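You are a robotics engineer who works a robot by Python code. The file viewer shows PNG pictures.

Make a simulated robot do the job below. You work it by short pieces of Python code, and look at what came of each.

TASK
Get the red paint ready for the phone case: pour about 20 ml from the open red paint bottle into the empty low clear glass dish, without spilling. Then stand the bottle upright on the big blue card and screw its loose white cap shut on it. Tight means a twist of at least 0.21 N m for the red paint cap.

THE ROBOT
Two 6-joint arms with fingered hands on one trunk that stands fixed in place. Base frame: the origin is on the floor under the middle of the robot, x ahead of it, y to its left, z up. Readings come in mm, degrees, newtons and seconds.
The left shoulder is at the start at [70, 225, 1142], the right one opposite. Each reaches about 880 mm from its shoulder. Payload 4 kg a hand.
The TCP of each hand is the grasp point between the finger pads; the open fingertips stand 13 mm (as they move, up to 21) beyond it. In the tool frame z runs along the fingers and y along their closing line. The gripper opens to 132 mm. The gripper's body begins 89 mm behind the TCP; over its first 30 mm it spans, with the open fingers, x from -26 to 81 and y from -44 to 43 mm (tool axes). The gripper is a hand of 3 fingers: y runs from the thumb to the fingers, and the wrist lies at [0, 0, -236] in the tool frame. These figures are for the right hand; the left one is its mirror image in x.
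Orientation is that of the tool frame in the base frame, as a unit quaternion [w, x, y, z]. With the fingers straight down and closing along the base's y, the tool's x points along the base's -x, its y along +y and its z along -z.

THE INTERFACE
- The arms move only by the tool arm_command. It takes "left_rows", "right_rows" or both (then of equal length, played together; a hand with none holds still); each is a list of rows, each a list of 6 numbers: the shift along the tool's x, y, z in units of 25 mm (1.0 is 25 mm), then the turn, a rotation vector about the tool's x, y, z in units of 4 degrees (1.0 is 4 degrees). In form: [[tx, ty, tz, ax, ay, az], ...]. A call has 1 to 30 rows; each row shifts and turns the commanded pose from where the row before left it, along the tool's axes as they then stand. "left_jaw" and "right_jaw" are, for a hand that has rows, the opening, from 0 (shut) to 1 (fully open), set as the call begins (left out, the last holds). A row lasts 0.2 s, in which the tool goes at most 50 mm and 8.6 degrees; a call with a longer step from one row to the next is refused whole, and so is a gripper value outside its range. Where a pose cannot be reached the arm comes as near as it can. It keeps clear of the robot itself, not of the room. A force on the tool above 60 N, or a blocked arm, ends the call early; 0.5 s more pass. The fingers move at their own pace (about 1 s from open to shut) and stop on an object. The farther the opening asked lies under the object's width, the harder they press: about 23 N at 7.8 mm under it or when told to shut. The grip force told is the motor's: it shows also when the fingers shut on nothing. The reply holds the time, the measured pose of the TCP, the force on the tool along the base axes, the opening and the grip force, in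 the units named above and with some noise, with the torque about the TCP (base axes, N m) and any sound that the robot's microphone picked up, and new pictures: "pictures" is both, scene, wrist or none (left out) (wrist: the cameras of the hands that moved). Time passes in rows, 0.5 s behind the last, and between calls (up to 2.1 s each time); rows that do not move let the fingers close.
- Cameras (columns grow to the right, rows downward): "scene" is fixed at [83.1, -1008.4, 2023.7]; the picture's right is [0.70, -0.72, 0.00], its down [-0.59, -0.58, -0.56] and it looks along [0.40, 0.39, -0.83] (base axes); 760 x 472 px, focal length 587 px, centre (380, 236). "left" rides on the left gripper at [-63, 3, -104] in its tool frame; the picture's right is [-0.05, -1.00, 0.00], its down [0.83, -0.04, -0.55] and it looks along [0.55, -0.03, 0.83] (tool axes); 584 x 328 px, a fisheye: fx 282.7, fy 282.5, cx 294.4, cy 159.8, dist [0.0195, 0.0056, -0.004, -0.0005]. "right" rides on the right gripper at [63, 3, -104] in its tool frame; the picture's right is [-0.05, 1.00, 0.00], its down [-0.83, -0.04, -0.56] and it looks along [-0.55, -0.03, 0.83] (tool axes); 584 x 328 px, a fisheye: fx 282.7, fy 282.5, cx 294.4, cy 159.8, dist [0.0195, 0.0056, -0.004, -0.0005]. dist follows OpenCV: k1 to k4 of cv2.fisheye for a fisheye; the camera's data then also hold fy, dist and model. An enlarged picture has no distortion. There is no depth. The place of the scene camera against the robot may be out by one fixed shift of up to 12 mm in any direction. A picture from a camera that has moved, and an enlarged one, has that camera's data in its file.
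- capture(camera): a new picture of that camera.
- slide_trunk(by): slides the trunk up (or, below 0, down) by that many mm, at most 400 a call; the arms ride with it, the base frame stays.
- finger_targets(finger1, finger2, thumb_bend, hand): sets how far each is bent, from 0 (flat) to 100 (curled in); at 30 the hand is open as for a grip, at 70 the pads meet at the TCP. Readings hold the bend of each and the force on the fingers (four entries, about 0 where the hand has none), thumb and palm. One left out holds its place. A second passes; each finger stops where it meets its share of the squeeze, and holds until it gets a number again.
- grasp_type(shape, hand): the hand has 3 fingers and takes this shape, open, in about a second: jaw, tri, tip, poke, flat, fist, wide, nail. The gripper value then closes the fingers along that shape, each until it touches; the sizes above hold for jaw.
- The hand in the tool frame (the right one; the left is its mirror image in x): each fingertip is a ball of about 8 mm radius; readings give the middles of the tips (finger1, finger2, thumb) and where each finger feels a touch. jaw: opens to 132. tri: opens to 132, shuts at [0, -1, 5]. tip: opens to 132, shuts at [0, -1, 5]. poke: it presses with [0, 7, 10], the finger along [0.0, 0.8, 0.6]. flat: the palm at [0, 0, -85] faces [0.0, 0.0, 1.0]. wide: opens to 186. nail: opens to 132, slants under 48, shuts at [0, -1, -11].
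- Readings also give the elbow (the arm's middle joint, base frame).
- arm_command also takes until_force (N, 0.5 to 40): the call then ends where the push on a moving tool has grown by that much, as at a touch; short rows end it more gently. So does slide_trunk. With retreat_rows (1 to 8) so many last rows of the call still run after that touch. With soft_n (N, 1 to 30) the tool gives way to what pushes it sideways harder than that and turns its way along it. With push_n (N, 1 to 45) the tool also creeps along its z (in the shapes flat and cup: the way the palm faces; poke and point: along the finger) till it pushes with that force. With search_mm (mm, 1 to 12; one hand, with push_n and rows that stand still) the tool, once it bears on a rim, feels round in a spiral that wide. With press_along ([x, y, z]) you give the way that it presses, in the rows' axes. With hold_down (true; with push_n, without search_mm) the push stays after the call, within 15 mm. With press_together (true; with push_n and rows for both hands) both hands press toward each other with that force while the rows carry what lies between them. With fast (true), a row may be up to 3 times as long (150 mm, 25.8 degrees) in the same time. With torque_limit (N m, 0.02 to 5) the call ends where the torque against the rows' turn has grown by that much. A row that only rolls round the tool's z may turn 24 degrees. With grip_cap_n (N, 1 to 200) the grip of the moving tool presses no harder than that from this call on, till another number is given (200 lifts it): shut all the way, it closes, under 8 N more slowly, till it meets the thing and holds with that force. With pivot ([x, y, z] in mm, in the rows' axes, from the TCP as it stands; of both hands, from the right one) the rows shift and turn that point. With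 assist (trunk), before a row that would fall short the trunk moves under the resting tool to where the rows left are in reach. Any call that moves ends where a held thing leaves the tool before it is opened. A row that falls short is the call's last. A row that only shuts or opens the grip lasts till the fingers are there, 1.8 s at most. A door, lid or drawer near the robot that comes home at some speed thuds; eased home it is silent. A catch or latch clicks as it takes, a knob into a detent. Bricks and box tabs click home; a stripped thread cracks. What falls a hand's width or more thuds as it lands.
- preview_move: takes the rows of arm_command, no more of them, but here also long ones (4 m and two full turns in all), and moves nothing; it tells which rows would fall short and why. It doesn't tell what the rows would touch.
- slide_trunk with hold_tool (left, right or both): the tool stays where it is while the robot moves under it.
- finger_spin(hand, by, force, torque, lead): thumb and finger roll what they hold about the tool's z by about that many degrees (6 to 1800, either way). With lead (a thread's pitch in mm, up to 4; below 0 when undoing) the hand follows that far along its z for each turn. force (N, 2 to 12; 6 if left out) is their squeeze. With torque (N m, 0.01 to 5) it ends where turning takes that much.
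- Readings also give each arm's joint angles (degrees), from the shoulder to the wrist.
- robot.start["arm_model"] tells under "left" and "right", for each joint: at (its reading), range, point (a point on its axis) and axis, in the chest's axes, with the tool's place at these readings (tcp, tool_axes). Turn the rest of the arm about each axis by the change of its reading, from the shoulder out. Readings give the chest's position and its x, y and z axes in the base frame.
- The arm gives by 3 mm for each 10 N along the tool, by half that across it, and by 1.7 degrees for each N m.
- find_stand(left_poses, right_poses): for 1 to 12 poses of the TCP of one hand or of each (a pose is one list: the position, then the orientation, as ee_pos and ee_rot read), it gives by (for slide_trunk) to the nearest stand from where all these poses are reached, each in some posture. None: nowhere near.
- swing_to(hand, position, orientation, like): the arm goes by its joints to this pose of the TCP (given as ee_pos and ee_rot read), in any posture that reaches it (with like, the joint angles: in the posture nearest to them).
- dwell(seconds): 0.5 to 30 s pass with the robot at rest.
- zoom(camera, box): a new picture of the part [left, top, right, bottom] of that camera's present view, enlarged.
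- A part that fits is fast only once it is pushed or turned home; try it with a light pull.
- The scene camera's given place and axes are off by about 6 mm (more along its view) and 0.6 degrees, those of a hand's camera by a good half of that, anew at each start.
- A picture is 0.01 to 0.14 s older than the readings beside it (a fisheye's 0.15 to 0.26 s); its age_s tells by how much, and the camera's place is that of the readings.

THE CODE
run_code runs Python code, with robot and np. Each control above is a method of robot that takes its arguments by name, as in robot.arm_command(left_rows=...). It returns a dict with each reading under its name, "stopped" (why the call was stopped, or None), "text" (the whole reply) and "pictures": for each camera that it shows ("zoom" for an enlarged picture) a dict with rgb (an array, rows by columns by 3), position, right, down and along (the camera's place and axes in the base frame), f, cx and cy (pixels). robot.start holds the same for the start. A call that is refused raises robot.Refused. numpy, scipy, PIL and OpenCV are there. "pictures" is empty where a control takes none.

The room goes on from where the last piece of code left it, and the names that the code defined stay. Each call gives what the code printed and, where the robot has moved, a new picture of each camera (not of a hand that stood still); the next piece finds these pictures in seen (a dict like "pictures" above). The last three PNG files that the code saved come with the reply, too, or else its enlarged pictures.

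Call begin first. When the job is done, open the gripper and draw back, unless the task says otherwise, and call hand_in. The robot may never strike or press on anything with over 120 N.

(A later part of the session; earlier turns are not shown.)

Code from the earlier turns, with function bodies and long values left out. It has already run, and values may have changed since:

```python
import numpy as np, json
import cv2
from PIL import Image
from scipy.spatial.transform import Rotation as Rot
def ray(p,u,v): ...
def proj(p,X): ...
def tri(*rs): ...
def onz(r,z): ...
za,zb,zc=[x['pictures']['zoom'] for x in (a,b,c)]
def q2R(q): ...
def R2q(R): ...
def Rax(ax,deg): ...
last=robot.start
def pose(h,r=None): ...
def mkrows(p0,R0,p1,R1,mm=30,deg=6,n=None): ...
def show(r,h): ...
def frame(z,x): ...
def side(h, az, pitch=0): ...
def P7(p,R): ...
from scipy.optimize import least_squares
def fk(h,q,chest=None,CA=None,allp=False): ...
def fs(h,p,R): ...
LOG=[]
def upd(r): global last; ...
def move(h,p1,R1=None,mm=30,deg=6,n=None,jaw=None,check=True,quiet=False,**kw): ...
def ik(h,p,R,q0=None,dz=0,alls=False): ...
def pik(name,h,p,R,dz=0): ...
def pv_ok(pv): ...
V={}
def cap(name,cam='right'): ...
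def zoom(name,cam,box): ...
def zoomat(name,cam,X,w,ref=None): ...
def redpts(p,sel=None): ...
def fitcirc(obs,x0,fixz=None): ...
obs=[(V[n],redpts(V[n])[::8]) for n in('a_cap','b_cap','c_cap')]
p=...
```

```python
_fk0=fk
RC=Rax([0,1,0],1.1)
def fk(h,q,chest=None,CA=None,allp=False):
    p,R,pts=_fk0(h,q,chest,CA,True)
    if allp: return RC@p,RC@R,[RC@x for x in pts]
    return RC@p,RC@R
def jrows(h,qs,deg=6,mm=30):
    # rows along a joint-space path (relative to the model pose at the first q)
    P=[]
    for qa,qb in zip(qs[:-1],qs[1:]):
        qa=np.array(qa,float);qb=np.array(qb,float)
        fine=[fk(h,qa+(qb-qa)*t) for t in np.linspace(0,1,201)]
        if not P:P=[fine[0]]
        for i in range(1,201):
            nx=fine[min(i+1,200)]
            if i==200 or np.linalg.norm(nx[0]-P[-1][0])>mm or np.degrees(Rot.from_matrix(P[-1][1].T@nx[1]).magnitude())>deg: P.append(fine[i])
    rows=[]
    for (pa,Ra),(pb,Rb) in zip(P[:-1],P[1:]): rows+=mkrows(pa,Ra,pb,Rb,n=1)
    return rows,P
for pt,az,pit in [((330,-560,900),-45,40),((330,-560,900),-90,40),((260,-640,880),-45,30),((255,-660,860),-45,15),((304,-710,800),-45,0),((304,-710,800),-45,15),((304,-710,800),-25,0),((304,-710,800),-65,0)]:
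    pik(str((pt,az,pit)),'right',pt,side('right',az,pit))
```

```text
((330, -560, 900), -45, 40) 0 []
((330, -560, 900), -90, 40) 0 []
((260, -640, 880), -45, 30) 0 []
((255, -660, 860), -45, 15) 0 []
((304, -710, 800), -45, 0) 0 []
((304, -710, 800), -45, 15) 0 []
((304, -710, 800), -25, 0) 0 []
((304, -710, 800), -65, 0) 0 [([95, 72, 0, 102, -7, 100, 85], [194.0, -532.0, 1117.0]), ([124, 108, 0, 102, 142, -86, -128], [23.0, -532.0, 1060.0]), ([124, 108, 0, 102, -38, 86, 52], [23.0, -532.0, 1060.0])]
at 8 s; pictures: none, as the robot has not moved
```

```python
for dz in (80,150):
  for pt,az,pit in [((260,-640,880),-45,30),((250,-655,860),-45,15),((304,-710,800),-45,0),((304,-710,800),-45,20),((304,-710,800),-65,0),((304,-710,800),-65,20),((620,-380,830),-45,0),((620,-380,830),-20,20),((520,-510,800),-45,0)]:
    pik(str((pt,az,pit)),'right',pt,side('right',az,pit),dz)
  pik('cap','right',(560,-461,765),side('right',135,90),dz)
```

```text
((260, -640, 880), -45, 30) 80 []
((250, -655, 860), -45, 15) 80 []
((304, -710, 800), -45, 0) 80 [([60, 52, 0, 80, -2, 101, 113], [250.0, -478.0, 1091.0]), ([134, 129, 0, 80, 100, -59, -112], [-34.0, -478.0, 1061.0]), ([134, 128, 0, 80, -80, 59, 68], [-34.0, -478.0, 1061.0])]
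((304, -710, 800), -45, 20) 80 []
((304, -710, 800), -65, 0) 80 [([68, 46, 0, 85, 21, 95, 109], [289.0, -456.0, 1105.0]), ([144, 134, 0, 85, 118, -68, -135], [-21.0, -456.0, 1022.0]), ([68, 46, 0, 85, -159, -95, -71], [289.0, -456.0, 1105.0]), ([144, 134, 0, 85, -62, 68, 45], [-21.0, -456.0, 1022.0])]
((304, -710, 800), -65, 20) 80 [([96, 73, 0, 100, -6, 78, 84], [190.0, -534.0, 1198.0]), ([124, 107, 0, 100, 155, -69, -130], [30.0, -534.0, 1143.0]), ([124, 107, 0, 100, -25, 69, 50], [30.0, -534.0, 1143.0])]
((620, -380, 830), -45, 0) 80 [([83, -2, 0, 79, -133, -88, -92], [408.0, -215.0, 1146.0]), ([83, -2, 0, 79, 47, 88, 88], [408.0, -215.0, 1146.0])]
((620, -380, 830), -20, 20) 80 [([98, 16, 0, 102, 5, 75, 88], [404.0, -314.0, 1229.0])]
((520, -510, 800), -45, 0) 80 [([77, 18, 0, 86, -153, -97, -82], [383.0, -327.0, 1117.0]), ([77, 18, 0, 86, 27, 97, 98], [383.0, -327.0, 1117.0])]
cap 80 [([103, 30, 0, 67, -11, -34, -65], [373.0, -386.0, 1248.0])]
((260, -640, 880), -45, 30) 150 []
((250, -655, 860), -45, 15) 150 [([71, 66, 0, 100, -23, 99, 100], [209.0, -519.0, 1215.0]), ([110, 114, 0, 100, 120, -67, -115], [-23.0, -519.0, 1219.0]), ([71, 66, 0, 100, 157, -99, -80], [209.0, -519.0, 1215.0]), ([110, 114, 0, 100, -60, 67, 65], [-23.0, -519.0, 1219.0])]
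((304, -710, 800), -45, 0) 150 [([42, 39, 0, 60, 15, 93, 120], [237.0, -427.0, 1079.0]), ([150, 141, 0, 60, 78, -53, -101], [-10.0, -427.0, 1058.0]), ([150, 141, 0, 60, -102, 53, 79], [-10.0, -427.0, 1058.0])]
((304, -710, 800), -45, 20) 150 [([64, 54, 0, 81, -13, 81, 111], [247.0, -487.0, 1176.0]), ([133, 126, 0, 81, 114, -41, -120], [-25.0, -487.0, 1141.0]), ([133, 126, 0, 81, -66, 41, 60], [-25.0, -487.0, 1141.0])]
((304, -710, 800), -65, 0) 150 [([156, 146, 0, 66, 102, -60, -127], [8.0, -407.0, 1035.0]), ([51, 34, 0, 66, -145, -86, -67], [280.0, -407.0, 1096.0]), ([51, 34, 0, 66, 35, 86, 113], [280.0, -407.0, 1096.0]), ([156, 146, 0, 66, -78, 60, 53], [8.0, -407.0, 1035.0])]
((304, -710, 800), -65, 20) 150 [([71, 49, 0, 85, 12, 75, 108], [284.0, -467.0, 1188.0]), ([143, 131, 0, 85, 138, -55, -143], [-14.0, -467.0, 1104.0]), ([143, 131, 0, 85, -42, 55, 37], [-14.0, -468.0, 1104.0])]
((620, -380, 830), -45, 0) 150 [([69, -1, 0, 61, -134, -85, -96], [382.0, -217.0, 1141.0]), ([69, -1, 0, 61, 46, 85, 84], [382.0, -217.0, 1141.0])]
((620, -380, 830), -20, 20) 150 [([86, 13, 0, 89, 7, 74, 92], [405.0, -296.0, 1229.0])]
((520, -510, 800), -45, 0) 150 [([63, 14, 0, 67, 32, 90, 98], [356.0, -305.0, 1117.0]), ([63, 14, 0, 67, -148, -90, -82], [356.0, -305.0, 1117.0])]
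cap 150 [([89, 26, 0, 55, 2, -34, -73], [382.0, -368.0, 1249.0])]
at 8 s; pictures: none, as the robot has not moved
```

```python
r=upd(robot.slide_trunk(by=150)); show(r,'right'); print(r['chest position'],r['trunk travel left (down, up)'] if 'trunk travel left (down, up)' in r else '')
pt=np.array([430,-620,930.]);R=side('right',-55,15)
s=ik('right',pt,R);print(s)
q=[x for x in s if x[5]>0 and x[1]<90][0]
rows,P=jrows('right',[last['right_joint angles'],q])
print([p.round().tolist() for p,_ in P[::4]])
```

```text
right t 10.1 pos [ 596.7 -399.4 1078.9] z [-0.001 -0.002 -1.   ] x [-0.708  0.706 -0.001] F [0.5, 0.7, -0.6] T [-0.02, 0.03, 0.02] open 131.9 grip 0.1 J [136.1, 25.0, 0.0, 79.0, -21.7, -55.1, -50.5] stopped None
[25.5, -0.3, 1290.3] [-825.0, 15.0]
[array([105.386,  59.73 ,   0.   , 110.326,  -0.561,  87.541,  77.142]), array([ 144.846,  120.278,    0.   ,  110.325,  147.659,  -69.754, -159.034]), array([144.841, 120.267,   0.   , 110.326, -32.333,  69.764,  20.969])]
[[600.0, -401.0, 1079.0], [623.0, -403.0, 1026.0], [637.0, -413.0, 984.0], [642.0, -429.0, 955.0], [638.0, -452.0, 934.0], [624.0, -481.0, 919.0], [593.0, -520.0, 908.0], [546.0, -561.0, 906.0], [485.0, -598.0, 915.0]]
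at 10 s; pictures: scene, right, left
```

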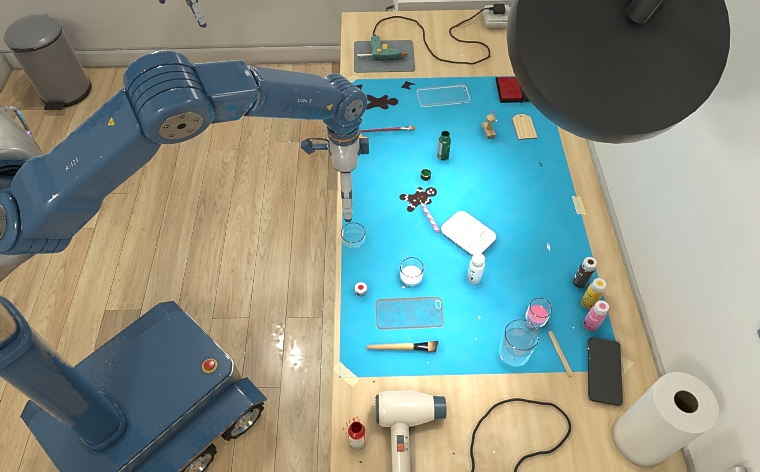

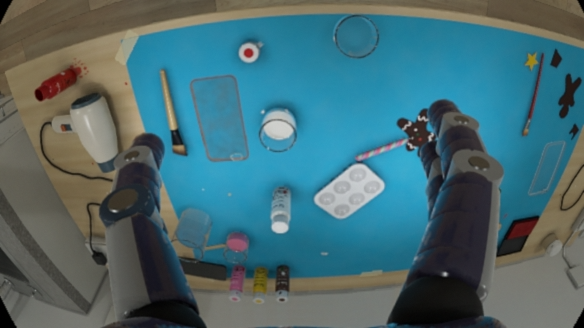

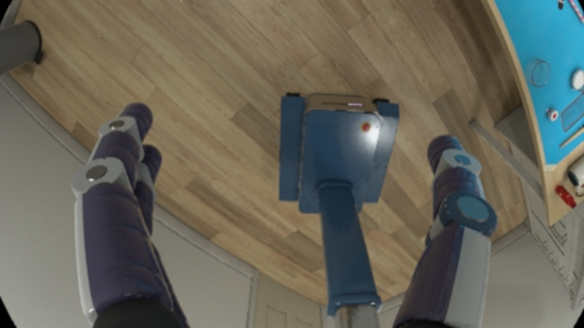

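```python
V['e']=seen['right']
pt=np.array([520,-480,1020.]);R=side('right',-40,15)
s=ik('right',pt,R);print(s)
q=[x for x in s if x[5]>0 and x[1]<90][0]
rows,P=jrows('right',[last['right_joint angles'],q])
print([p.round().tolist() for p,_ in P[::4]])
if min(p[2] for p,_ in P)>940:
    r=upd(robot.swing_to(hand='right',position=pt.tolist(),orientation=R2q(R),like=q.tolist()));show(r,'right')
```

```text
[array([120.481,  43.629,   0.   , 126.806,   5.28 ,  90.592,  70.967]), array([161.583, 136.366,   0.   , 126.806, -29.139,  68.126, -15.345])]
[[600.0, -401.0, 1079.0], [626.0, -385.0, 1035.0], [643.0, -376.0, 1007.0], [653.0, -376.0, 989.0], [652.0, -385.0, 979.0], [641.0, -403.0, 977.0], [616.0, -426.0, 982.0], [578.0, -453.0, 995.0], [522.0, -479.0, 1019.0]]
right t 13.4 pos [ 518.5 -479.3 1019.2] z [ 0.739 -0.623 -0.258] x [ 0.198 -0.166  0.966] F [-0.3, 0.3, -0.4] T [0.01, 0.02, -0.01] open 132.0 grip 0.1 J [120.1, 42.2, 0.0, 126.2, 6.3, 90.2, 72.0] stopped None
at 13 s; pictures: scene, right
```

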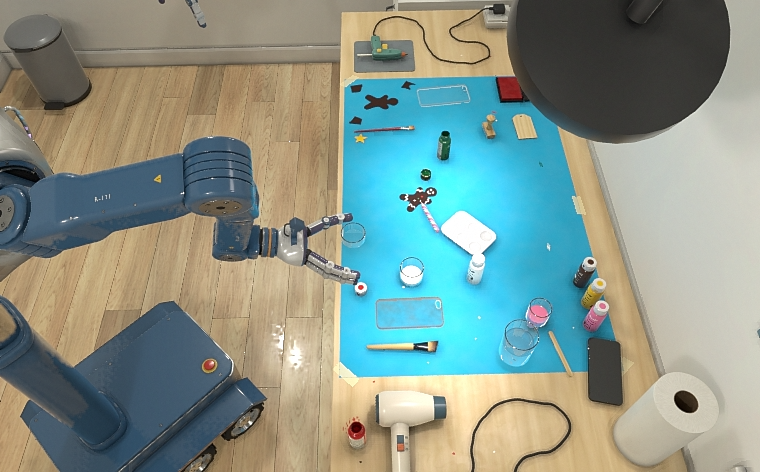

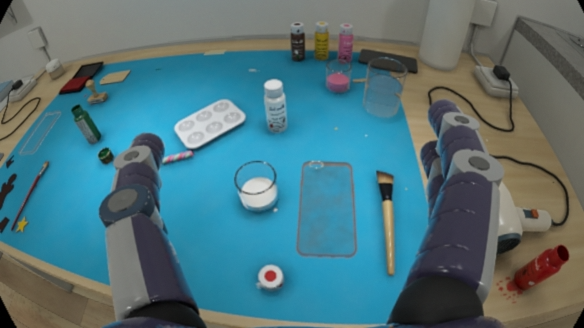

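```python
V['f']=seen['right']
r=move('right',(400,-600,900),side('right',-55,5))
p=cap('g'); zoomat('g_bot','right',(304,-710,805),190,p)
r=move('right',(285,-680,900),side('right',-55,0))
p=cap('h'); zoomat('h_bot','right',(304,-710,810),220,p)
```

```text
right t 15.2 pos [ 401.  -598.8  898.5] z [ 0.576 -0.813 -0.088] x [ 0.05  -0.072  0.996] F [0.9, -1.1, 0.3] T [-0.02, -0.03, 0.05] open 132.0 grip 0.1 J [84.2, 40.3, 0.0, 103.0, 14.3, 101.7, 98.9] stopped None
right t 16.7 pos [ 285.6 -682.1  903. ] z [ 0.574 -0.819 -0.006] x [ 0.002 -0.006  1.   ] F [-0.3, -0.5, -0.2] T [0.02, 0.0, -0.03] open 132.0 grip 0.0 J [72.9, 56.8, 0.0, 96.7, -0.5, 106.6, 105.2] stopped None
at 17 s; pictures: scene, right, 103_zoom.png, 107_zoom.png
```

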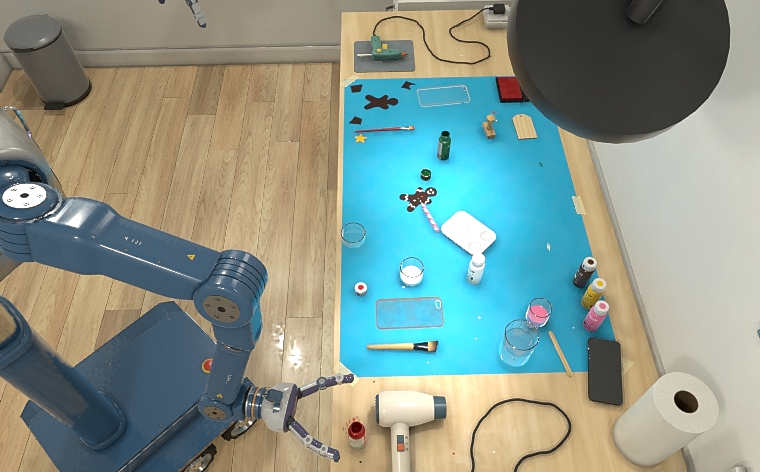

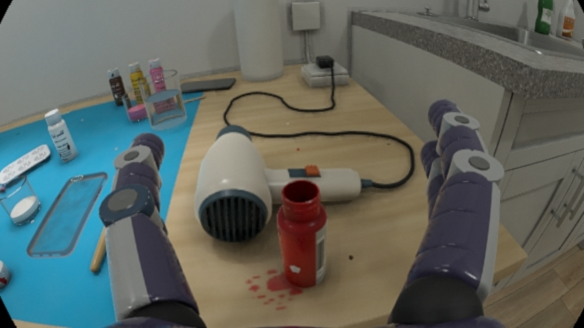

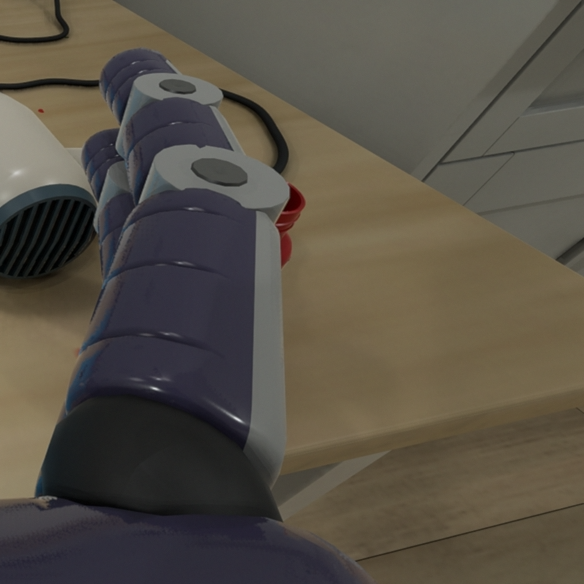

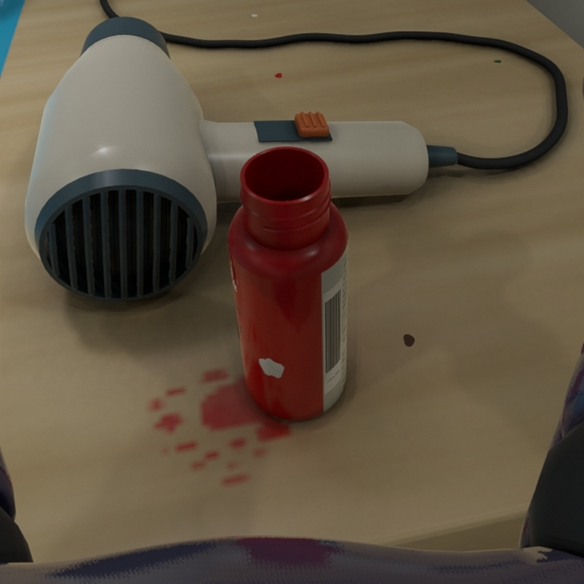

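```python
zoomat('h_top','right',(302,-708,848),100,V['h'])
r=move('right',(262,-648,890),side('right',-55,0))
r=move('right',(262,-648,812),side('right',-55,0))
p=cap('i'); zoomat('i_bot','right',(304,-710,808),220,p)
zoomat('i_top','right',(302,-708,848),100,p)
```

```text
right t 18.2 pos [ 262.2 -648.9  889.1] z [ 0.573 -0.819  0.002] x [0.002 0.004 1.   ] F [-0.1, 0.0, 0.8] T [-0.01, 0.0, 0.0] open 132.0 grip 0.0 J [65.7, 48.9, 0.0, 98.4, 9.3, 112.7, 112.4] stopped None
right t 19.3 pos [ 262.4 -648.6  811. ] z [ 0.574 -0.819  0.009] x [-0.008  0.006  1.   ] F [0.1, 0.5, -0.2] T [-0.02, -0.01, 0.0] open 132.0 grip 0.0 J [49.2, 33.5, 0.0, 78.7, 27.6, 102.9, 120.9] stopped None
at 19 s; pictures: scene, right, 109_zoom.png, 115_zoom.png, 116_zoom.png
```

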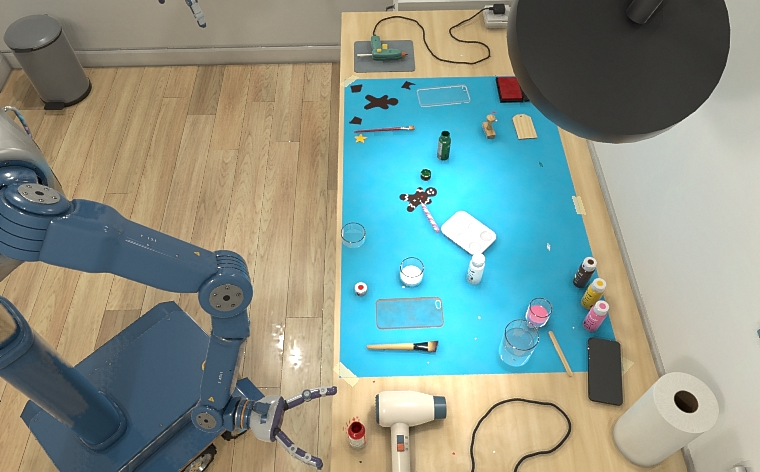

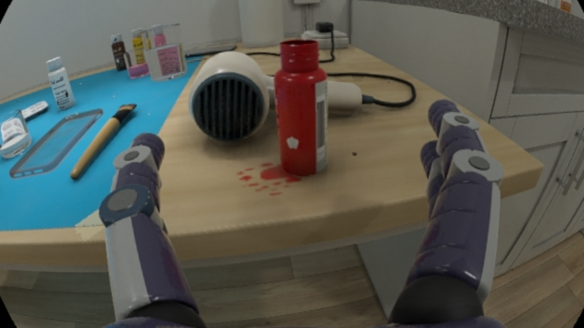

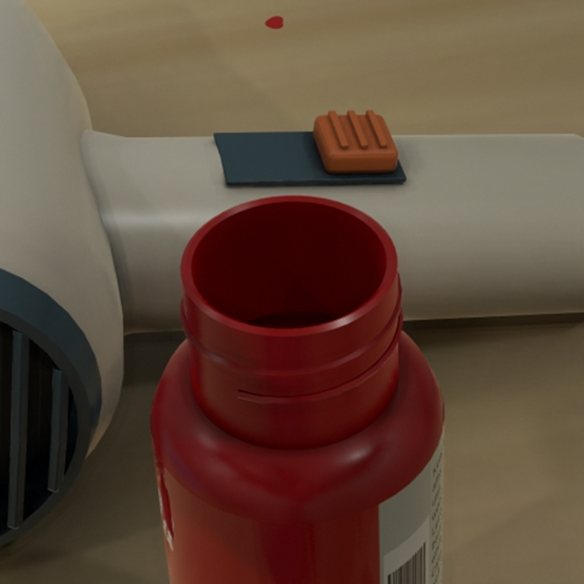

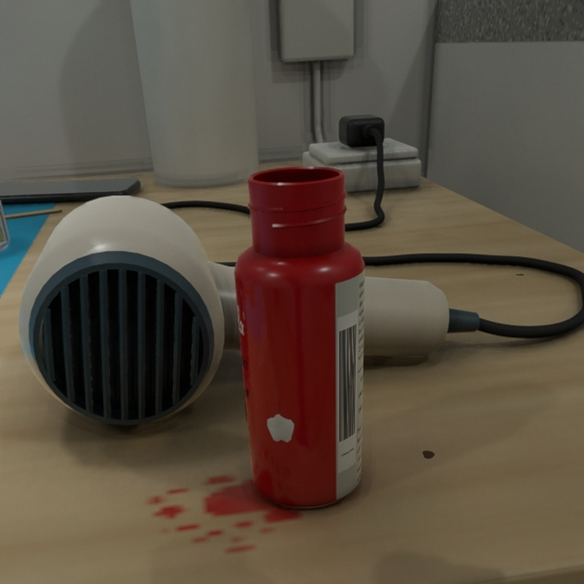

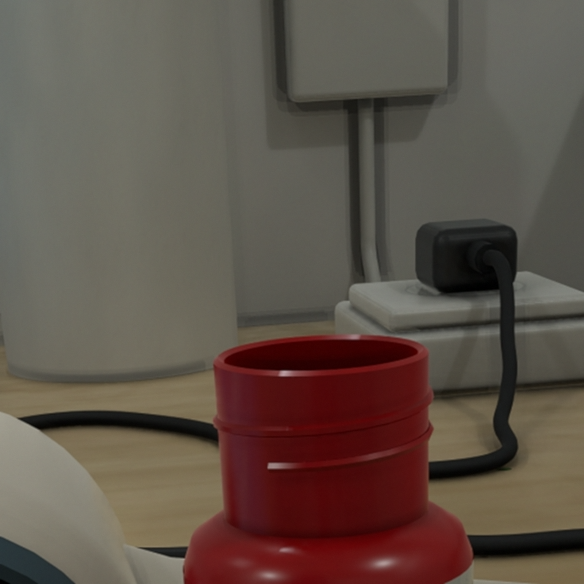

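```python
def circ3(c,r,n=180,R=np.eye(3)):
    t=np.linspace(0,2*np.pi,n,endpoint=False)
    return np.array(c)+ (R@np.c_[r*np.cos(t),r*np.sin(t),0*t].T).T
def projs(p,X): return np.array([proj(p,x) for x in X])
def fitc2(obs,x0):
    def res(x):
        out=[]
        for p,pts in obs:
            U=projs(p,circ3(x[:3],x[3],720))
            for q in pts: out.append(np.min(np.linalg.norm(U-q,axis=1))*np.linalg.norm(x[:3]-p['position'])/p['f'])
        return np.array(out)
    o=least_squares(res,x0,diff_step=None,x_scale=1,method='trf',max_nfev=60)
    return o.x,o.fun.round(2)
m=tri(ray(V['h_top'],290,266),ray(V['i_top'],321.5,355));print('mouth',m)
print(fitc2([(V['h_top'],[(181,270),(398,258),(290,196),(292,337)]),(V['i_top'],[(214,362),(429,349),(320,335),(320,377)])],np.r_[m[0],12.5]))
print('spot',tri(ray(V['h_bot'],408.5,340),ray(V['i_bot'],428.5,454.5)))
print('stain',tri(ray(V['h_bot'],235,481),ray(V['i_bot'],240,549)))
print('thread end',tri(ray(V['h_top'],237,392),ray(V['i_top'],268,467)))
B=m[0]
def prof(p,u,v,B):
    o,d=ray(p,u,v); t=((B-o)[:2]@d[:2])/(d[:2]@d[:2]); X=o+t*d
    return round(float(np.linalg.norm((X-B)[:2])),2),round(float(X[2]),1)
for uv in [(248,180),(345,175),(252,240),(345,238),(235,270),(365,265),(251,470),(362,470)]: print(uv,prof(V['i_bot'],*uv,B))
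for uv in [(214,362),(429,349),(224,510),(428,500),(183,570),(473,555)]: print(uv,prof(V['i_top'],*uv,B))
print('base front',onz(ray(V['i_bot'],305,509),756),onz(ray(V['h_bot'],296,421),756))
print('dryer',tri(ray(V['h_bot'],120,238),ray(V['i_bot'],121,342)))
```

```text
mouth (array([ 307.421, -718.407,  840.83 ]), [1.6, 1.6])
(array([ 308.585, -719.089,  840.328,   13.351]), array([0.62, 1.54, 0.3 , 0.49, 1.2 , 1.7 , 0.42, 0.27]))
spot (array([ 279.439, -753.917,  744.067]), [1.3, 1.3])
stain (array([ 302.46 , -674.781,  747.474]), [1.3, 1.3])
thread end (array([ 307.101, -706.079,  830.885]), [1.6, 1.6])
(248, 180) (11.15, 840.5)
(345, 175) (14.22, 840.4)
(252, 240) (11.34, 825.2)
(345, 238) (14.16, 824.4)
(235, 270) (16.75, 817.5)
(365, 265) (19.67, 817.1)
(251, 470) (17.73, 750.5)
(362, 470) (19.51, 748.7)
(214, 362) (11.12, 840.8)
(429, 349) (14.17, 840.9)
(224, 510) (11.31, 823.7)
(428, 500) (13.98, 823.7)
(183, 570) (17.06, 816.8)
(473, 555) (19.56, 816.9)
base front [ 289.218 -692.033  756.   ] [ 295.128 -697.27   756.   ]
dryer (array([ 379.883, -709.558,  783.794]), [1.8, 1.8])
at 19 s; pictures: none, as the robot has not moved
```

```python
CAP=np.array([559.6,-460.9,772.])
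DISH=np.array([658.5,-341,765.])
r=move('right',(262,-648,880),side('right',-55,0))
r=move('right',(400,-560,880),side('right',-55,5))
CAL=[]
def calview(name,X=CAP,w=90):
    d=upd(robot.dwell(seconds=0.5))
    p=cap(name)
    z=zoomat(name+'_cap','right',X,w,p)
    CAL.append((name,z,pose('right',d)))
    return p
for i,(pt,R) in enumerate([((520,-440,850),side('right',-45,10)),((530,-410,850),side('right',-65,25)),((510,-460,850),side('right',-15,25)),((540,-440,870),side('right',-45,30)@Rax([0,0,1],-45)),((540,-440,870),side('right',-45,30)@Rax([0,0,1],40))]):
    r=move('right',pt,R)
    if r is None: continue
    calview('k%d'%i)
Image.fromarray(np.hstack([cv2.resize(c[1]['rgb'],(300,300)) for c in CAL])).save('m.png')
```

```text
right t 20.4 pos [ 261.7 -646.9  882.4] z [ 0.572 -0.82  -0.005] x [ 0.002 -0.004  1.   ] F [-0.1, -0.4, 0.4] T [-0.02, 0.02, 0.04] open 132.0 grip 0.0 J [64.4, 47.1, 0.0, 97.5, 11.5, 111.9, 114.0] stopped None
right t 22.6 pos [ 400.  -559.3  877.3] z [ 0.571 -0.816 -0.088] x [ 0.054 -0.07   0.996] F [1.5, -0.1, -0.1] T [0.0, -0.02, 0.04] open 132.0 grip 0.0 J [79.3, 29.7, 0.0, 102.2, 25.7, 102.7, 104.7] stopped None
right t 24.3 pos [ 522.2 -440.4  849.4] z [ 0.696 -0.698 -0.17 ] x [ 0.119 -0.122  0.985] F [0.6, 0.0, 0.3] T [0.02, -0.01, 0.01] open 132.0 grip 0.0 J [81.1, 8.8, 0.0, 93.8, 35.5, 90.3, 99.4] stopped None
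right t 26.2 pos [ 527.7 -411.4  853.2] z [ 0.381 -0.82  -0.428] x [ 0.182 -0.387  0.904] F [1.0, -0.1, 0.4] T [0.0, -0.01, 0.01] open 132.0 grip 0.0 J [93.1, -1.4, 0.0, 93.8, 65.7, 65.4, 91.7] stopped None
right t 29.0 pos [ 510.3 -458.   849.7] z [ 0.877 -0.241 -0.417] x [ 0.403 -0.107  0.909] F [0.3, 0.3, -0.8] T [0.01, -0.02, -0.02] open 132.0 grip 0.1 J [91.9, 41.0, 0.0, 104.9, -23.5, 78.1, 83.1] stopped None
right t 31.5 pos [ 540.1 -441.3  868.7] z [ 0.611 -0.61  -0.504] x [0.751 0.244 0.614] F [-0.3, -0.8, 0.4] T [-0.03, -0.02, 0.03] open 132.0 grip 0.1 J [99.6, 15.6, 0.0, 106.2, 28.8, 67.8, 47.3] stopped None
right t 35.4 pos [ 540.  -438.3  869.9] z [ 0.609 -0.615 -0.501] x [-0.18  -0.722  0.668] F [-0.6, 0.2, 0.7] T [0.0, 0.02, -0.04] open 132.0 grip 0.1 J [99.7, 15.2, 0.0, 106.3, 29.2, 68.1, 131.9] stopped None
at 36 s; pictures: scene, right, m.png
```

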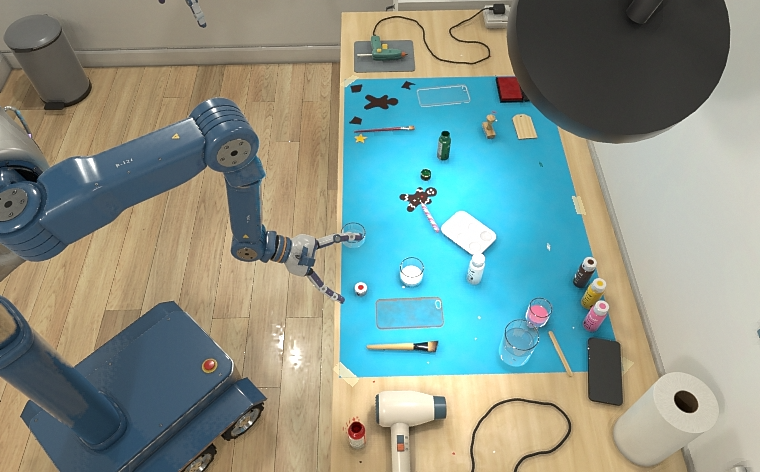

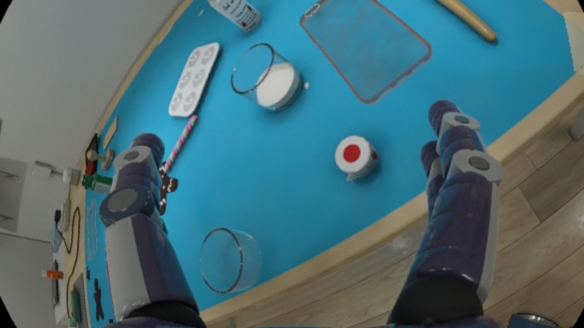

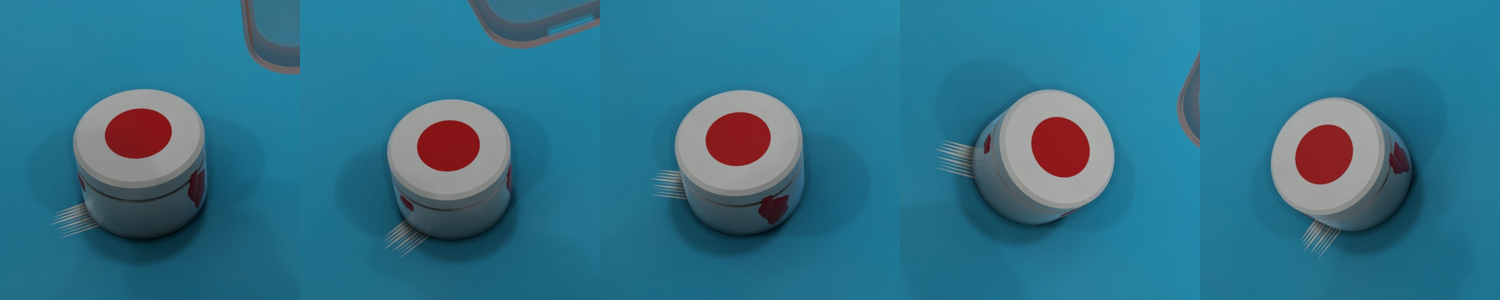

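```python
r=move('right',(570,-380,870),side('right',-35,15))
p=calview('k5'); zoomat('k5_dish','right',DISH,150,p)
r=move('right',(620,-315,850),side('right',-35,5))
p=calview('k6'); zoomat('k6_dish','right',DISH,190,p)
r=move('right',(605,-325,795),side('right',-20,0))
p=cap('k7'); zoomat('k7_dish','right',DISH,190,p)
for n in ('k5','k6','k7'): Image.fromarray(V[n+'_dish']['rgb']).save(n+'.png')
```

```text
right t 38.0 pos [ 570.6 -380.   871.1] z [ 0.794 -0.55  -0.259] x [ 0.212 -0.149  0.966] F [0.5, -0.3, 0.6] T [-0.01, -0.01, 0.04] open 132.0 grip 0.0 J [89.2, 4.8, 0.0, 99.3, 28.9, 84.6, 95.8] stopped None
right t 39.5 pos [ 620.5 -315.8  848.8] z [ 0.812 -0.578 -0.082] x [ 0.068 -0.046  0.997] F [-0.8, 0.0, -0.7] T [0.02, -0.02, 0.01] open 132.0 grip 0.1 J [77.5, -6.2, 0.0, 76.4, 41.6, 86.2, 88.7] stopped None
right t 41.1 pos [ 605.5 -326.5  795.5] z [ 0.939 -0.343  0.003] x [-0.002  0.003  1.   ] F [-0.1, 0.3, 0.6] T [0.02, 0.0, 0.0] open 132.0 grip 0.0 J [63.4, 2.3, 0.0, 64.5, 18.1, 91.8, 91.5] stopped None
at 41 s; pictures: scene, right, k5.png, k6.png, k7.png
```

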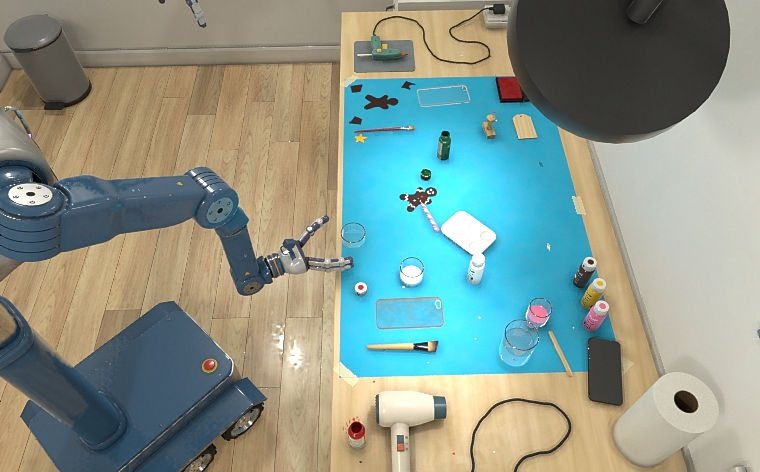

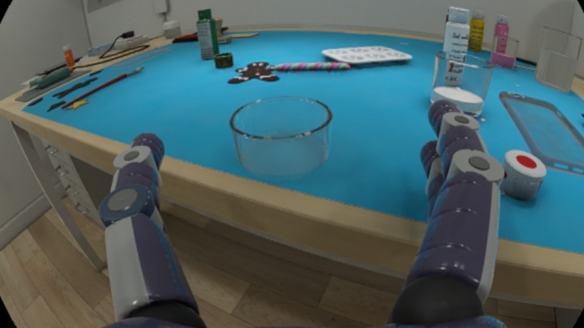

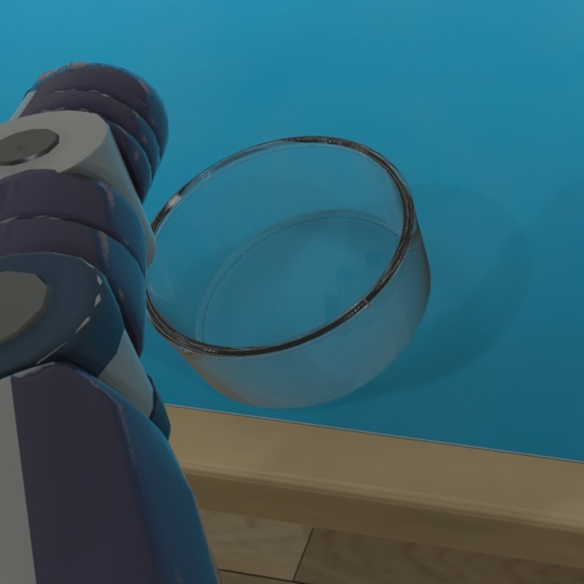

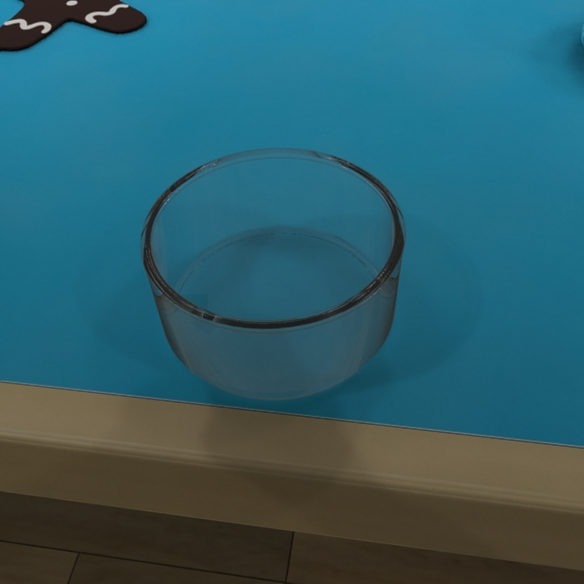

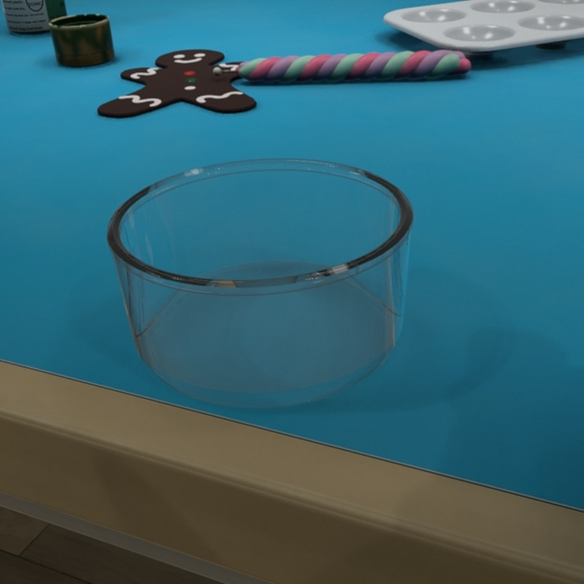

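```python
def dotc(p):
    im=p['rgb'].astype(float); s=im[...,0]-im[...,1]
    m=(s>45).astype(np.uint8)
    cs,_=cv2.findContours(m,cv2.RETR_EXTERNAL,cv2.CHAIN_APPROX_NONE)
    c=max(cs,key=cv2.contourArea); e=cv2.fitEllipse(c); return e
TR={'dot':[]}
for n in ['a','b','c','k0','k1','k2','k3','k4','k5','k6']:
    e=dotc(V[n+'_cap']); print(n,np.round(e[0],1),np.round(e[1],1))
    if min(e[1])>30: TR['dot'].append((V[n+'_cap'],e[0]))
TR['mouth']=[(V['h_top'],(290,266)),(V['i_top'],(321.5,355))]
TR['spot']=[(V['h_bot'],(408.5,340)),(V['i_bot'],(428.5,454.5))]
TR['stain']=[(V['h_bot'],(235,481)),(V['i_bot'],(240,549))]
TR['thr']=[(V['h_top'],(237,392)),(V['i_top'],(268,467))]
def corr(p,x):
    A=np.c_[p['right'],p['down'],p['along']]
    U,_,Vt=np.linalg.svd(A);A=U@Vt
    A2=A@Rot.from_rotvec(np.radians(x[3:6])).as_matrix()
    q=dict(p);q['position']=p['position']+A@x[:3];q['right'],q['down'],q['along']=A2.T
    return q
def resid(x,pr=True):
    out=[]
    for k,obs in TR.items():
        rs=[ray(corr(p,x),*uv) for p,uv in obs]
        X,_=tri(*rs)
        for o,d in rs: out+=list(np.cross(X-o,d)/0.6)
    return np.r_[out,x[:3]/3.5,x[3:]/0.4]
o=least_squares(resid,np.zeros(6)); HE=o.x; print(HE, np.sqrt(np.diag(np.linalg.inv(o.jac.T@o.jac))))
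for k,obs in TR.items(): print(k,tri(*[ray(p,*uv) for p,uv in obs]),tri(*[ray(corr(p,HE),*uv) for p,uv in obs]))
ps=[robot.capture(camera='right')['pictures']['right'] for i in range(5)]
print(np.array([np.r_[p['position'],p['along']] for p in ps]))
```

```text
a [298.9 315.5] [76.  92.7]
b [394.9 284.1] [122.  134.5]
c [238.9 320. ] [ 72.5 113.1]
k0 [268.8 259.5] [ 96.3 130.2]
k1 [288.6 283.5] [ 99.  121.9]
k2 [268.5 270.3] [103.8 126.7]
k3 [312.1 286.1] [107.2 123.4]
k4 [241.2 300.3] [105.5 121.9]
k5 [242.9 259.8] [ 85. 115.]
Traceback (most recent call last):
  File "code22", line 8, in <module>
    e=dotc(V[n+'_cap']); print(n,np.round(e[0],1),np.round(e[1],1))
  File "code22", line 5, in dotc
    c=max(cs,key=cv2.contourArea); e=cv2.fitEllipse(c); return e
ValueError: max() iterable argument is empty
at 41 s; pictures: none, as the robot has not moved
```

```python
TR['mouth']=[(V['h_top'],(290,266)),(V['i_top'],(321.5,355))]
TR['spot']=[(V['h_bot'],(408.5,340)),(V['i_bot'],(428.5,454.5))]
TR['stain']=[(V['h_bot'],(235,481)),(V['i_bot'],(240,549))]
TR['thr']=[(V['h_top'],(237,392)),(V['i_top'],(268,467))]
TR['dot'].append((V['k7'],(525.5,161)))
def corr(p,x=None):
    if x is None:x=HE
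    A=np.c_[p['right'],p['down'],p['along']]
    U,_,Vt=np.linalg.svd(A);A=U@Vt
    A2=A@Rot.from_rotvec(np.radians(x[3:6])).as_matrix()
    q=dict(p);q['position']=p['position']+A@x[:3];q['right'],q['down'],q['along']=A2.T
    return q
def resid(x,pr=True):
    out=[]
    for k,obs in TR.items():
        rs=[ray(corr(p,x),*uv) for p,uv in obs]
        X,_=tri(*rs)
        for o,d in rs: out+=list(np.cross(X-o,d)/0.6)
    return np.r_[out,x[:3]/3.5,x[3:]/0.4]
o=least_squares(resid,np.zeros(6)); HE=o.x; print(HE, np.sqrt(np.diag(np.linalg.inv(o.jac.T@o.jac))))
for k,obs in TR.items(): print(k,tri(*[ray(p,*uv) for p,uv in obs]),tri(*[ray(corr(p,HE),*uv) for p,uv in obs]))
ps=[robot.capture(camera='right')['pictures']['right'] for i in range(5)]
print(np.array([np.r_[p['position'],p['along']] for p in ps]))
```

```text
[-1.641  1.126 -7.05   0.299  0.773 -0.534] [1.028 1.061 0.841 0.301 0.26  0.147]
dot (array([ 560.816, -459.133,  776.691]), [1.9, 2.0, 1.2, 0.6, 2.0, 0.6, 1.9, 1.2, 2.7, 4.3]) (array([ 558.251, -458.624,  779.743]), [0.6, 0.8, 0.7, 0.7, 1.1, 0.5, 0.3, 0.7, 0.9, 0.9])
mouth (array([ 307.421, -718.407,  840.83 ]), [1.6, 1.6]) (array([ 303.442, -714.06 ,  844.669]), [1.0, 1.0])
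spot (array([ 279.439, -753.917,  744.067]), [1.3, 1.3]) (array([ 274.417, -751.101,  748.085]), [0.7, 0.7])
stain (array([ 302.46 , -674.781,  747.474]), [1.3, 1.3]) (array([ 298.025, -671.727,  750.302]), [0.7, 0.7])
thr (array([ 307.101, -706.079,  830.885]), [1.6, 1.6]) (array([ 303.134, -701.883,  834.523]), [1.0, 1.0])
[[ 507.2   -292.5    857.       0.792   -0.26    -0.552]
 [ 507.2   -292.5    857.       0.792   -0.26    -0.552]
 [ 507.2   -292.5    857.       0.792   -0.26    -0.552]
 [ 507.2   -292.5    857.       0.792   -0.26    -0.552]
 [ 507.2   -292.5    857.       0.792   -0.26    -0.552]]
at 41 s; pictures: none, as the robot has not moved
```

```python
def C(n): return corr(V[n])
def fitc2(obs,x0,fix={}):
    free=[i for i in range(4) if i not in fix]
    rays=[ray(p,*uv) for p,pts in obs for uv in pts]
    def full(y):
        x=np.array(x0,float);x[free]=y
        for k,v in fix.items():x[k]=v
        return x
    def res(y):
        x=full(y);out=[]
        for o,d in rays:
            Q=onz((o,d),x[2]); e=Q[:2]-x[:2]; n=e/np.linalg.norm(e)
            t=np.array([-n[1],n[0],0]); m=np.cross(t,d); m/=np.linalg.norm(m)
            out.append((np.linalg.norm(e)-x[3])*abs(m[:2]@n))
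        return np.array(out)
    o=least_squares(res,np.array(x0,float)[free])
    return full(o.x).round(2),o.fun.round(1)
rim=[(C('a_dish'),[(171,355),(424,295),(268,451),(322,199),(222,238),(380,407)]),(C('c_dish'),[(124,320),(464,310),(295,471),(297,139)]),(C('k6_dish'),[(141,250),(406,238),(275,148),(270,329)]),(C('k7_dish'),[(107,236),(413,214),(270,159),(240,287)]),(C('k5_dish'),[(310,136),(416,215),(230,356)])]
print('rim',fitc2(rim,[658,-341,782,32]))
for n in range(5): print(fitc2(rim[n:n+1],[658,-341,782,32],{2:783}))
D=fitc2(rim,[658,-341,782,32])[0]
print('inner',fitc2([(C('c_dish'),[(134,320),(453,310),(295,461),(297,153)]),(C('k6_dish'),[(151,250),(396,238),(270,321)]),(C('k7_dish'),[(120,236),(402,214)])],D,{2:D[2]}))
for uv in [(107,236),(413,214),(120,290),(135,345),(409,260),(403,320)]: print(uv,prof(C('k7_dish'),*uv,D[:3]))
for uv in [(141,250),(406,238),(153,300),(166,340),(397,295),(390,330)]: print(uv,prof(C('k6_dish'),*uv,D[:3]))
print('floor ring',fitc2([(C('c_dish'),[(156,260),(413,255),(285,394),(200,365),(380,345)]),(C('a_dish'),[(362,265),(250,400),(325,355),(330,217)]),(C('k5_dish'),[(325,217),(203,325),(250,250)])],[658,-341,758,27]))
print('streak',tri(ray(C('a_cap'),438,222),ray(C('b_cap'),552,152),ray(C('c_cap'),420,209)))
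print('cap',fitc2([(C('b_cap'),[(266,290),(521,265),(385,403),(403,150),(305,190),(484,356)])],[558,-458,779,14],{2:779}))
B=tri(*[ray(corr(p),*uv) for p,uv in TR['mouth']])[0]
for uv in [(248,180),(345,175),(252,240),(345,238),(235,270),(365,265),(251,470),(362,470)]: print(uv,prof(C('i_bot'),*uv,B))
print('edge',[onz(ray(C('c_dish'),*uv),754).round(1) for uv in [(0,131),(583,98),(0,50),(583,12)]])
```

```text
rim (array([ 655.05, -336.14,  788.83,   31.88]), array([ 0.8, -1.2,  1.2, -1.4,  0.3,  1.3,  1.1, -1.3, -0.9,  1.2,  0.2, -0.1,  0.4, -0.6,  1.6, -1.4, -0.2,  0.2, -0.2, -0.9, -0.2]))
(array([ 658.45, -337.26,  783.  ,   33.05]), array([-0.3, -0.5, -0.3, -0.2,  0.6,  0.8]))
(array([ 655.22, -337.42,  783.  ,   32.99]), array([-0.1, -0.1,  0.1,  0.1]))
(array([ 661.03, -339.88,  783.  ,   33.38]), array([ 0.1,  0.1, -0.1, -0.1]))
(array([ 667.73, -338.29,  783.  ,   34.5 ]), array([ 0. ,  0. , -0.1, -0.1]))
(array([ 660.72, -335.85,  783.  ,   32.65]), array([ 0., -0.,  0.]))
inner (array([ 653.97, -335.4 ,  788.83,   29.41]), array([ 1.4, -0.7,  0.3,  0.2,  0.1, -0.2, -1.4,  0.9, -1. ]))
(107, 236) (33.51, 788.6)
(413, 214) (30.43, 789.2)
(120, 290) (32.83, 775.9)
(135, 345) (31.7, 761.6)
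(409, 260) (30.03, 778.5)
(403, 320) (29.29, 763.4)
(141, 250) (32.0, 791.1)
(406, 238) (31.73, 790.1)
(153, 300) (31.49, 773.6)
(166, 340) (30.18, 757.6)
(397, 295) (30.71, 770.1)
(390, 330) (29.63, 756.3)
floor ring (array([ 653.39, -336.54,  763.32,   26.86]), array([ 0.4,  0.4, -0.7, -0.7, -0.7,  0.3,  1.8, -0.8, -1. ,  0. ,  1.1,  0. ]))
streak (array([ 566.836, -436.719,  761.25 ]), [0.7, 1.1, 0.5])
cap (array([ 557.7 , -458.02,  779.  ,   14.63]), array([-0.1,  0. ,  0. , -0.1,  0.2,  0. ]))
(248, 180) (11.74, 844.2)
(345, 175) (13.7, 844.5)
(252, 240) (11.7, 828.8)
(345, 238) (13.87, 828.5)
(235, 270) (16.99, 821.0)
(365, 265) (19.5, 821.2)
(251, 470) (16.93, 754.0)
(362, 470) (20.34, 753.1)
edge [array([ 591.9, -355.7,  754. ]), array([ 673.6, -271.7,  754. ]), array([ 583.5, -343.7,  754. ]), array([ 661. , -263.1,  754. ])]
at 41 s; pictures: none, as the robot has not moved
```

```python
r=move('right',(590,-340,870),side('right',-30,5))
r=move('right',(400,-560,870),side('right',-55,5),jaw=0.6)
RG=side('right',-55,0)
pre=np.r_[B[:2]-RG[:2,2]*55,800]
r=move('right',pre+[0,0,60],RG)
r=move('right',pre,RG)
for i in range(3):
    d=upd(robot.dwell(seconds=10)); print(d['right_wrist_force'],d['right_wrist_torque'],d['right_ee_pos'])
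print(d['text'])
p=cap('j'); zoomat('j_bot','right',(303,-714,800),240,p)
```

```text
right t 42.2 pos [ 589.4 -337.6  870.3] z [ 0.865 -0.493 -0.092] x [ 0.077 -0.05   0.996] F [0.1, -0.5, -0.1] T [0.01, 0.0, 0.02] open 132.0 grip 0.1 J [82.2, -0.5, 0.0, 90.8, 30.0, 93.2, 95.0] stopped None
right t 44.8 pos [ 402.4 -561.   871.5] z [ 0.575 -0.814 -0.082] x [ 0.051 -0.065  0.997] F [0.4, -0.2, 1.1] T [0.02, 0.0, 0.03] open 78.5 grip 0.0 J [77.8, 29.0, 0.0, 100.3, 26.3, 102.1, 105.1] stopped None
right t 47.1 pos [ 269.9 -668.2  857.9] z [ 0.573 -0.819 -0.003] x [ 0.002 -0.003  1.   ] F [0.0, 0.1, 0.3] T [0.01, -0.01, -0.02] open 78.5 grip 0.1 J [59.7, 44.0, 0.0, 88.9, 15.1, 106.1, 116.3] stopped None
right t 48.0 pos [ 270.3 -669.1  801.5] z [ 0.571 -0.821 -0.002] x [ 0.001 -0.002  1.   ] F [0.3, 0.4, -0.2] T [-0.01, -0.02, -0.01] open 78.5 grip 0.1 J [47.3, 34.2, 0.0, 72.9, 26.7, 98.2, 119.9] stopped None
[0.0, 0.0, 0.4] [0.01, 0.01, 0.02] [270.1, -669.2, 801.3]
[0.2, 0.5, 1.1] [0.03, 0.0, 0.0] [270.1, -669.2, 801.3]
[0.0, -0.4, -0.7] [-0.03, -0.03, -0.04] [270.1, -669.2, 801.3]
time_s: 78.0
left_ee_pos: [659.9, 224.6, 1174.2]
left_ee_rot: [0.002, 0.0, 1.0, 0.001]
left_wrist_force: [-0.2, 0.6, -0.2]
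left_mean force: [-0.01, 0.02, -0.01]
left_wrist_torque: [0.03, -0.02, -0.01]
left_opening: 132.2
left_gripper_force: 0.0
left_shape: jaw
left_bend: [30.0, 30.0, 30.0]
left_finger forces: [0.0, 0.1, 0.0, 0.0, 0.1, 0.0]
left_fingertips: [[-12.3, 74.2, 5.1], [11.6, 74.3, 4.4], [0.5, -74.7, 4.2]]
left_joint angles: [134.4, 0.0, 0.0, 62.8, 0.0, -70.5, 90.0]
left_elbow: [319.6, 223.9, 1497.1]
right_ee_pos: [270.1, -669.2, 801.3]
right_ee_rot: [0.326, 0.628, -0.327, 0.626]
right_wrist_force: [0.0, -0.4, -0.7]
right_mean force: [0.0, 0.16, -0.05]
right_wrist_torque: [-0.03, -0.03, -0.04]
right_opening: 78.5
right_gripper_force: 0.1
right_shape: jaw
right_bend: [46.0, 46.0, 47.0]
right_finger forces: [0.1, 0.1, 0.1, 0.0, 0.0, 0.0]
right_fingertips: [[12.1, 48.4, 5.8], [-12.2, 47.8, 3.7], [0.1, -48.8, 3.7]]
right_joint angles: [47.4, 34.3, 0.0, 73.1, 26.6, 98.1, 119.9]
right_elbow: [243.6, -407.1, 1087.6]
trunk travel left (down, up): [-825.0, 15.0]
chest position: [25.1, -0.5, 1292.1]
chest axes: [[0.9998, 0.0, -0.0191], [0.0, 1.0, 0.0], [0.0191, 0.0, 0.9998]]
at 78 s; pictures: scene, right, 182_zoom.png
```

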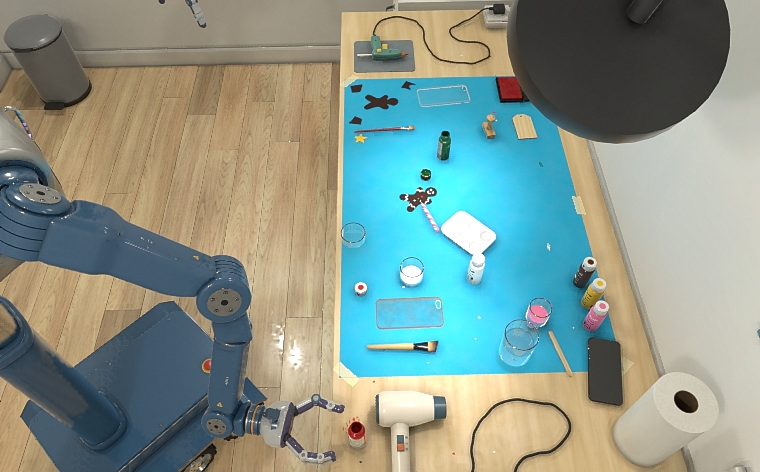

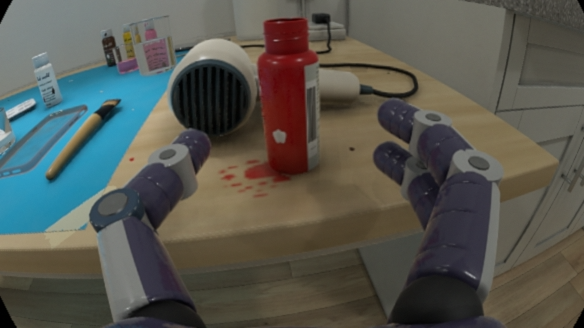

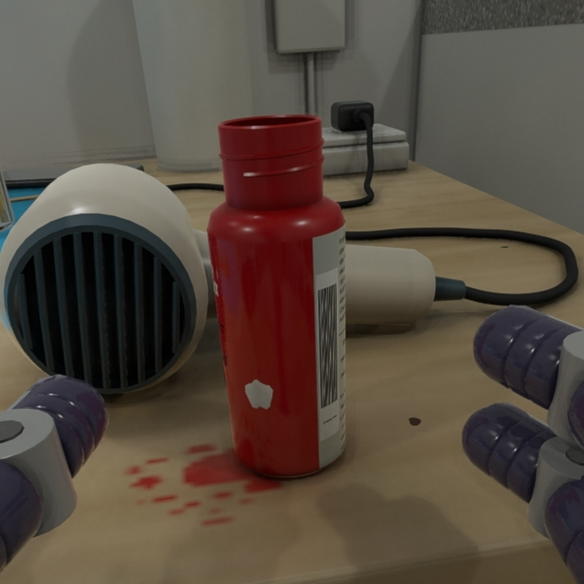

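```python
def weigh(n=3,s=30):
    F=[]
    for i in range(n):
        d=upd(robot.dwell(seconds=s)); F.append(d['right_mean force'])
    F=np.array(F); print('Fz',F[:,2],'mean',F.mean(0)); return F
T0=weigh(4)
TR['mouth'].append((V['j_bot'],(270,123.5)));TR['spot'].append((V['j_bot'],(414.5,421.5)));TR['stain'].append((V['j_bot'],(217,521)));TR['thr'].append((V['j_bot'],(243,175)))
for k in ('mouth','spot','stain','thr'): print(k,tri(*[ray(corr(p),*uv) for p,uv in TR[k]]))
# fingertips against their readings
p,R=pose('right')
for t in last['right_fingertips']: print(t,proj(V['j_bot'],p+R@t),proj(C('j_bot'),p+R@t))
im=V['j_bot']['rgb'].copy()
for t in last['right_fingertips']:
    X=p+R@t
    for cam,col in ((V['j_bot'],(255,255,0)),(C('j_bot'),(0,255,0))):
        d=X-cam['position'];d/=np.linalg.norm(d)
        U=projs(cam,circ3(X,8,60,frame(d,[0,0,1])))
        cv2.polylines(im,[np.round(U*8).astype(np.int32)],True,col,1,cv2.LINE_AA,3)
Image.fromarray(im).resize((1168,1168)).save('m.png')
```

```text
Fz [-0.04 -0.02  0.    0.01] mean [-0.01  -0.012 -0.012]
mouth (array([ 302.013, -710.257,  847.543]), [0.4, 3.0, 2.7])
spot (array([ 273.948, -747.142,  753.012]), [0.1, 2.8, 2.8])
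stain (array([ 296.963, -669.423,  754.969]), [0.2, 2.6, 2.5])
thr (array([ 301.531, -698.091,  837.93 ]), [0.4, 3.1, 2.9])
[12.1, 48.4, 5.8] [546.762 326.613] [531.448 334.017]
[-12.2, 47.8, 3.7] [526.398 437.758] [512.17  438.386]
[0.1, -48.8, 3.7] [ 62.852 408.899] [ 73.919 406.643]
at 198 s; pictures: scene, m.png
```

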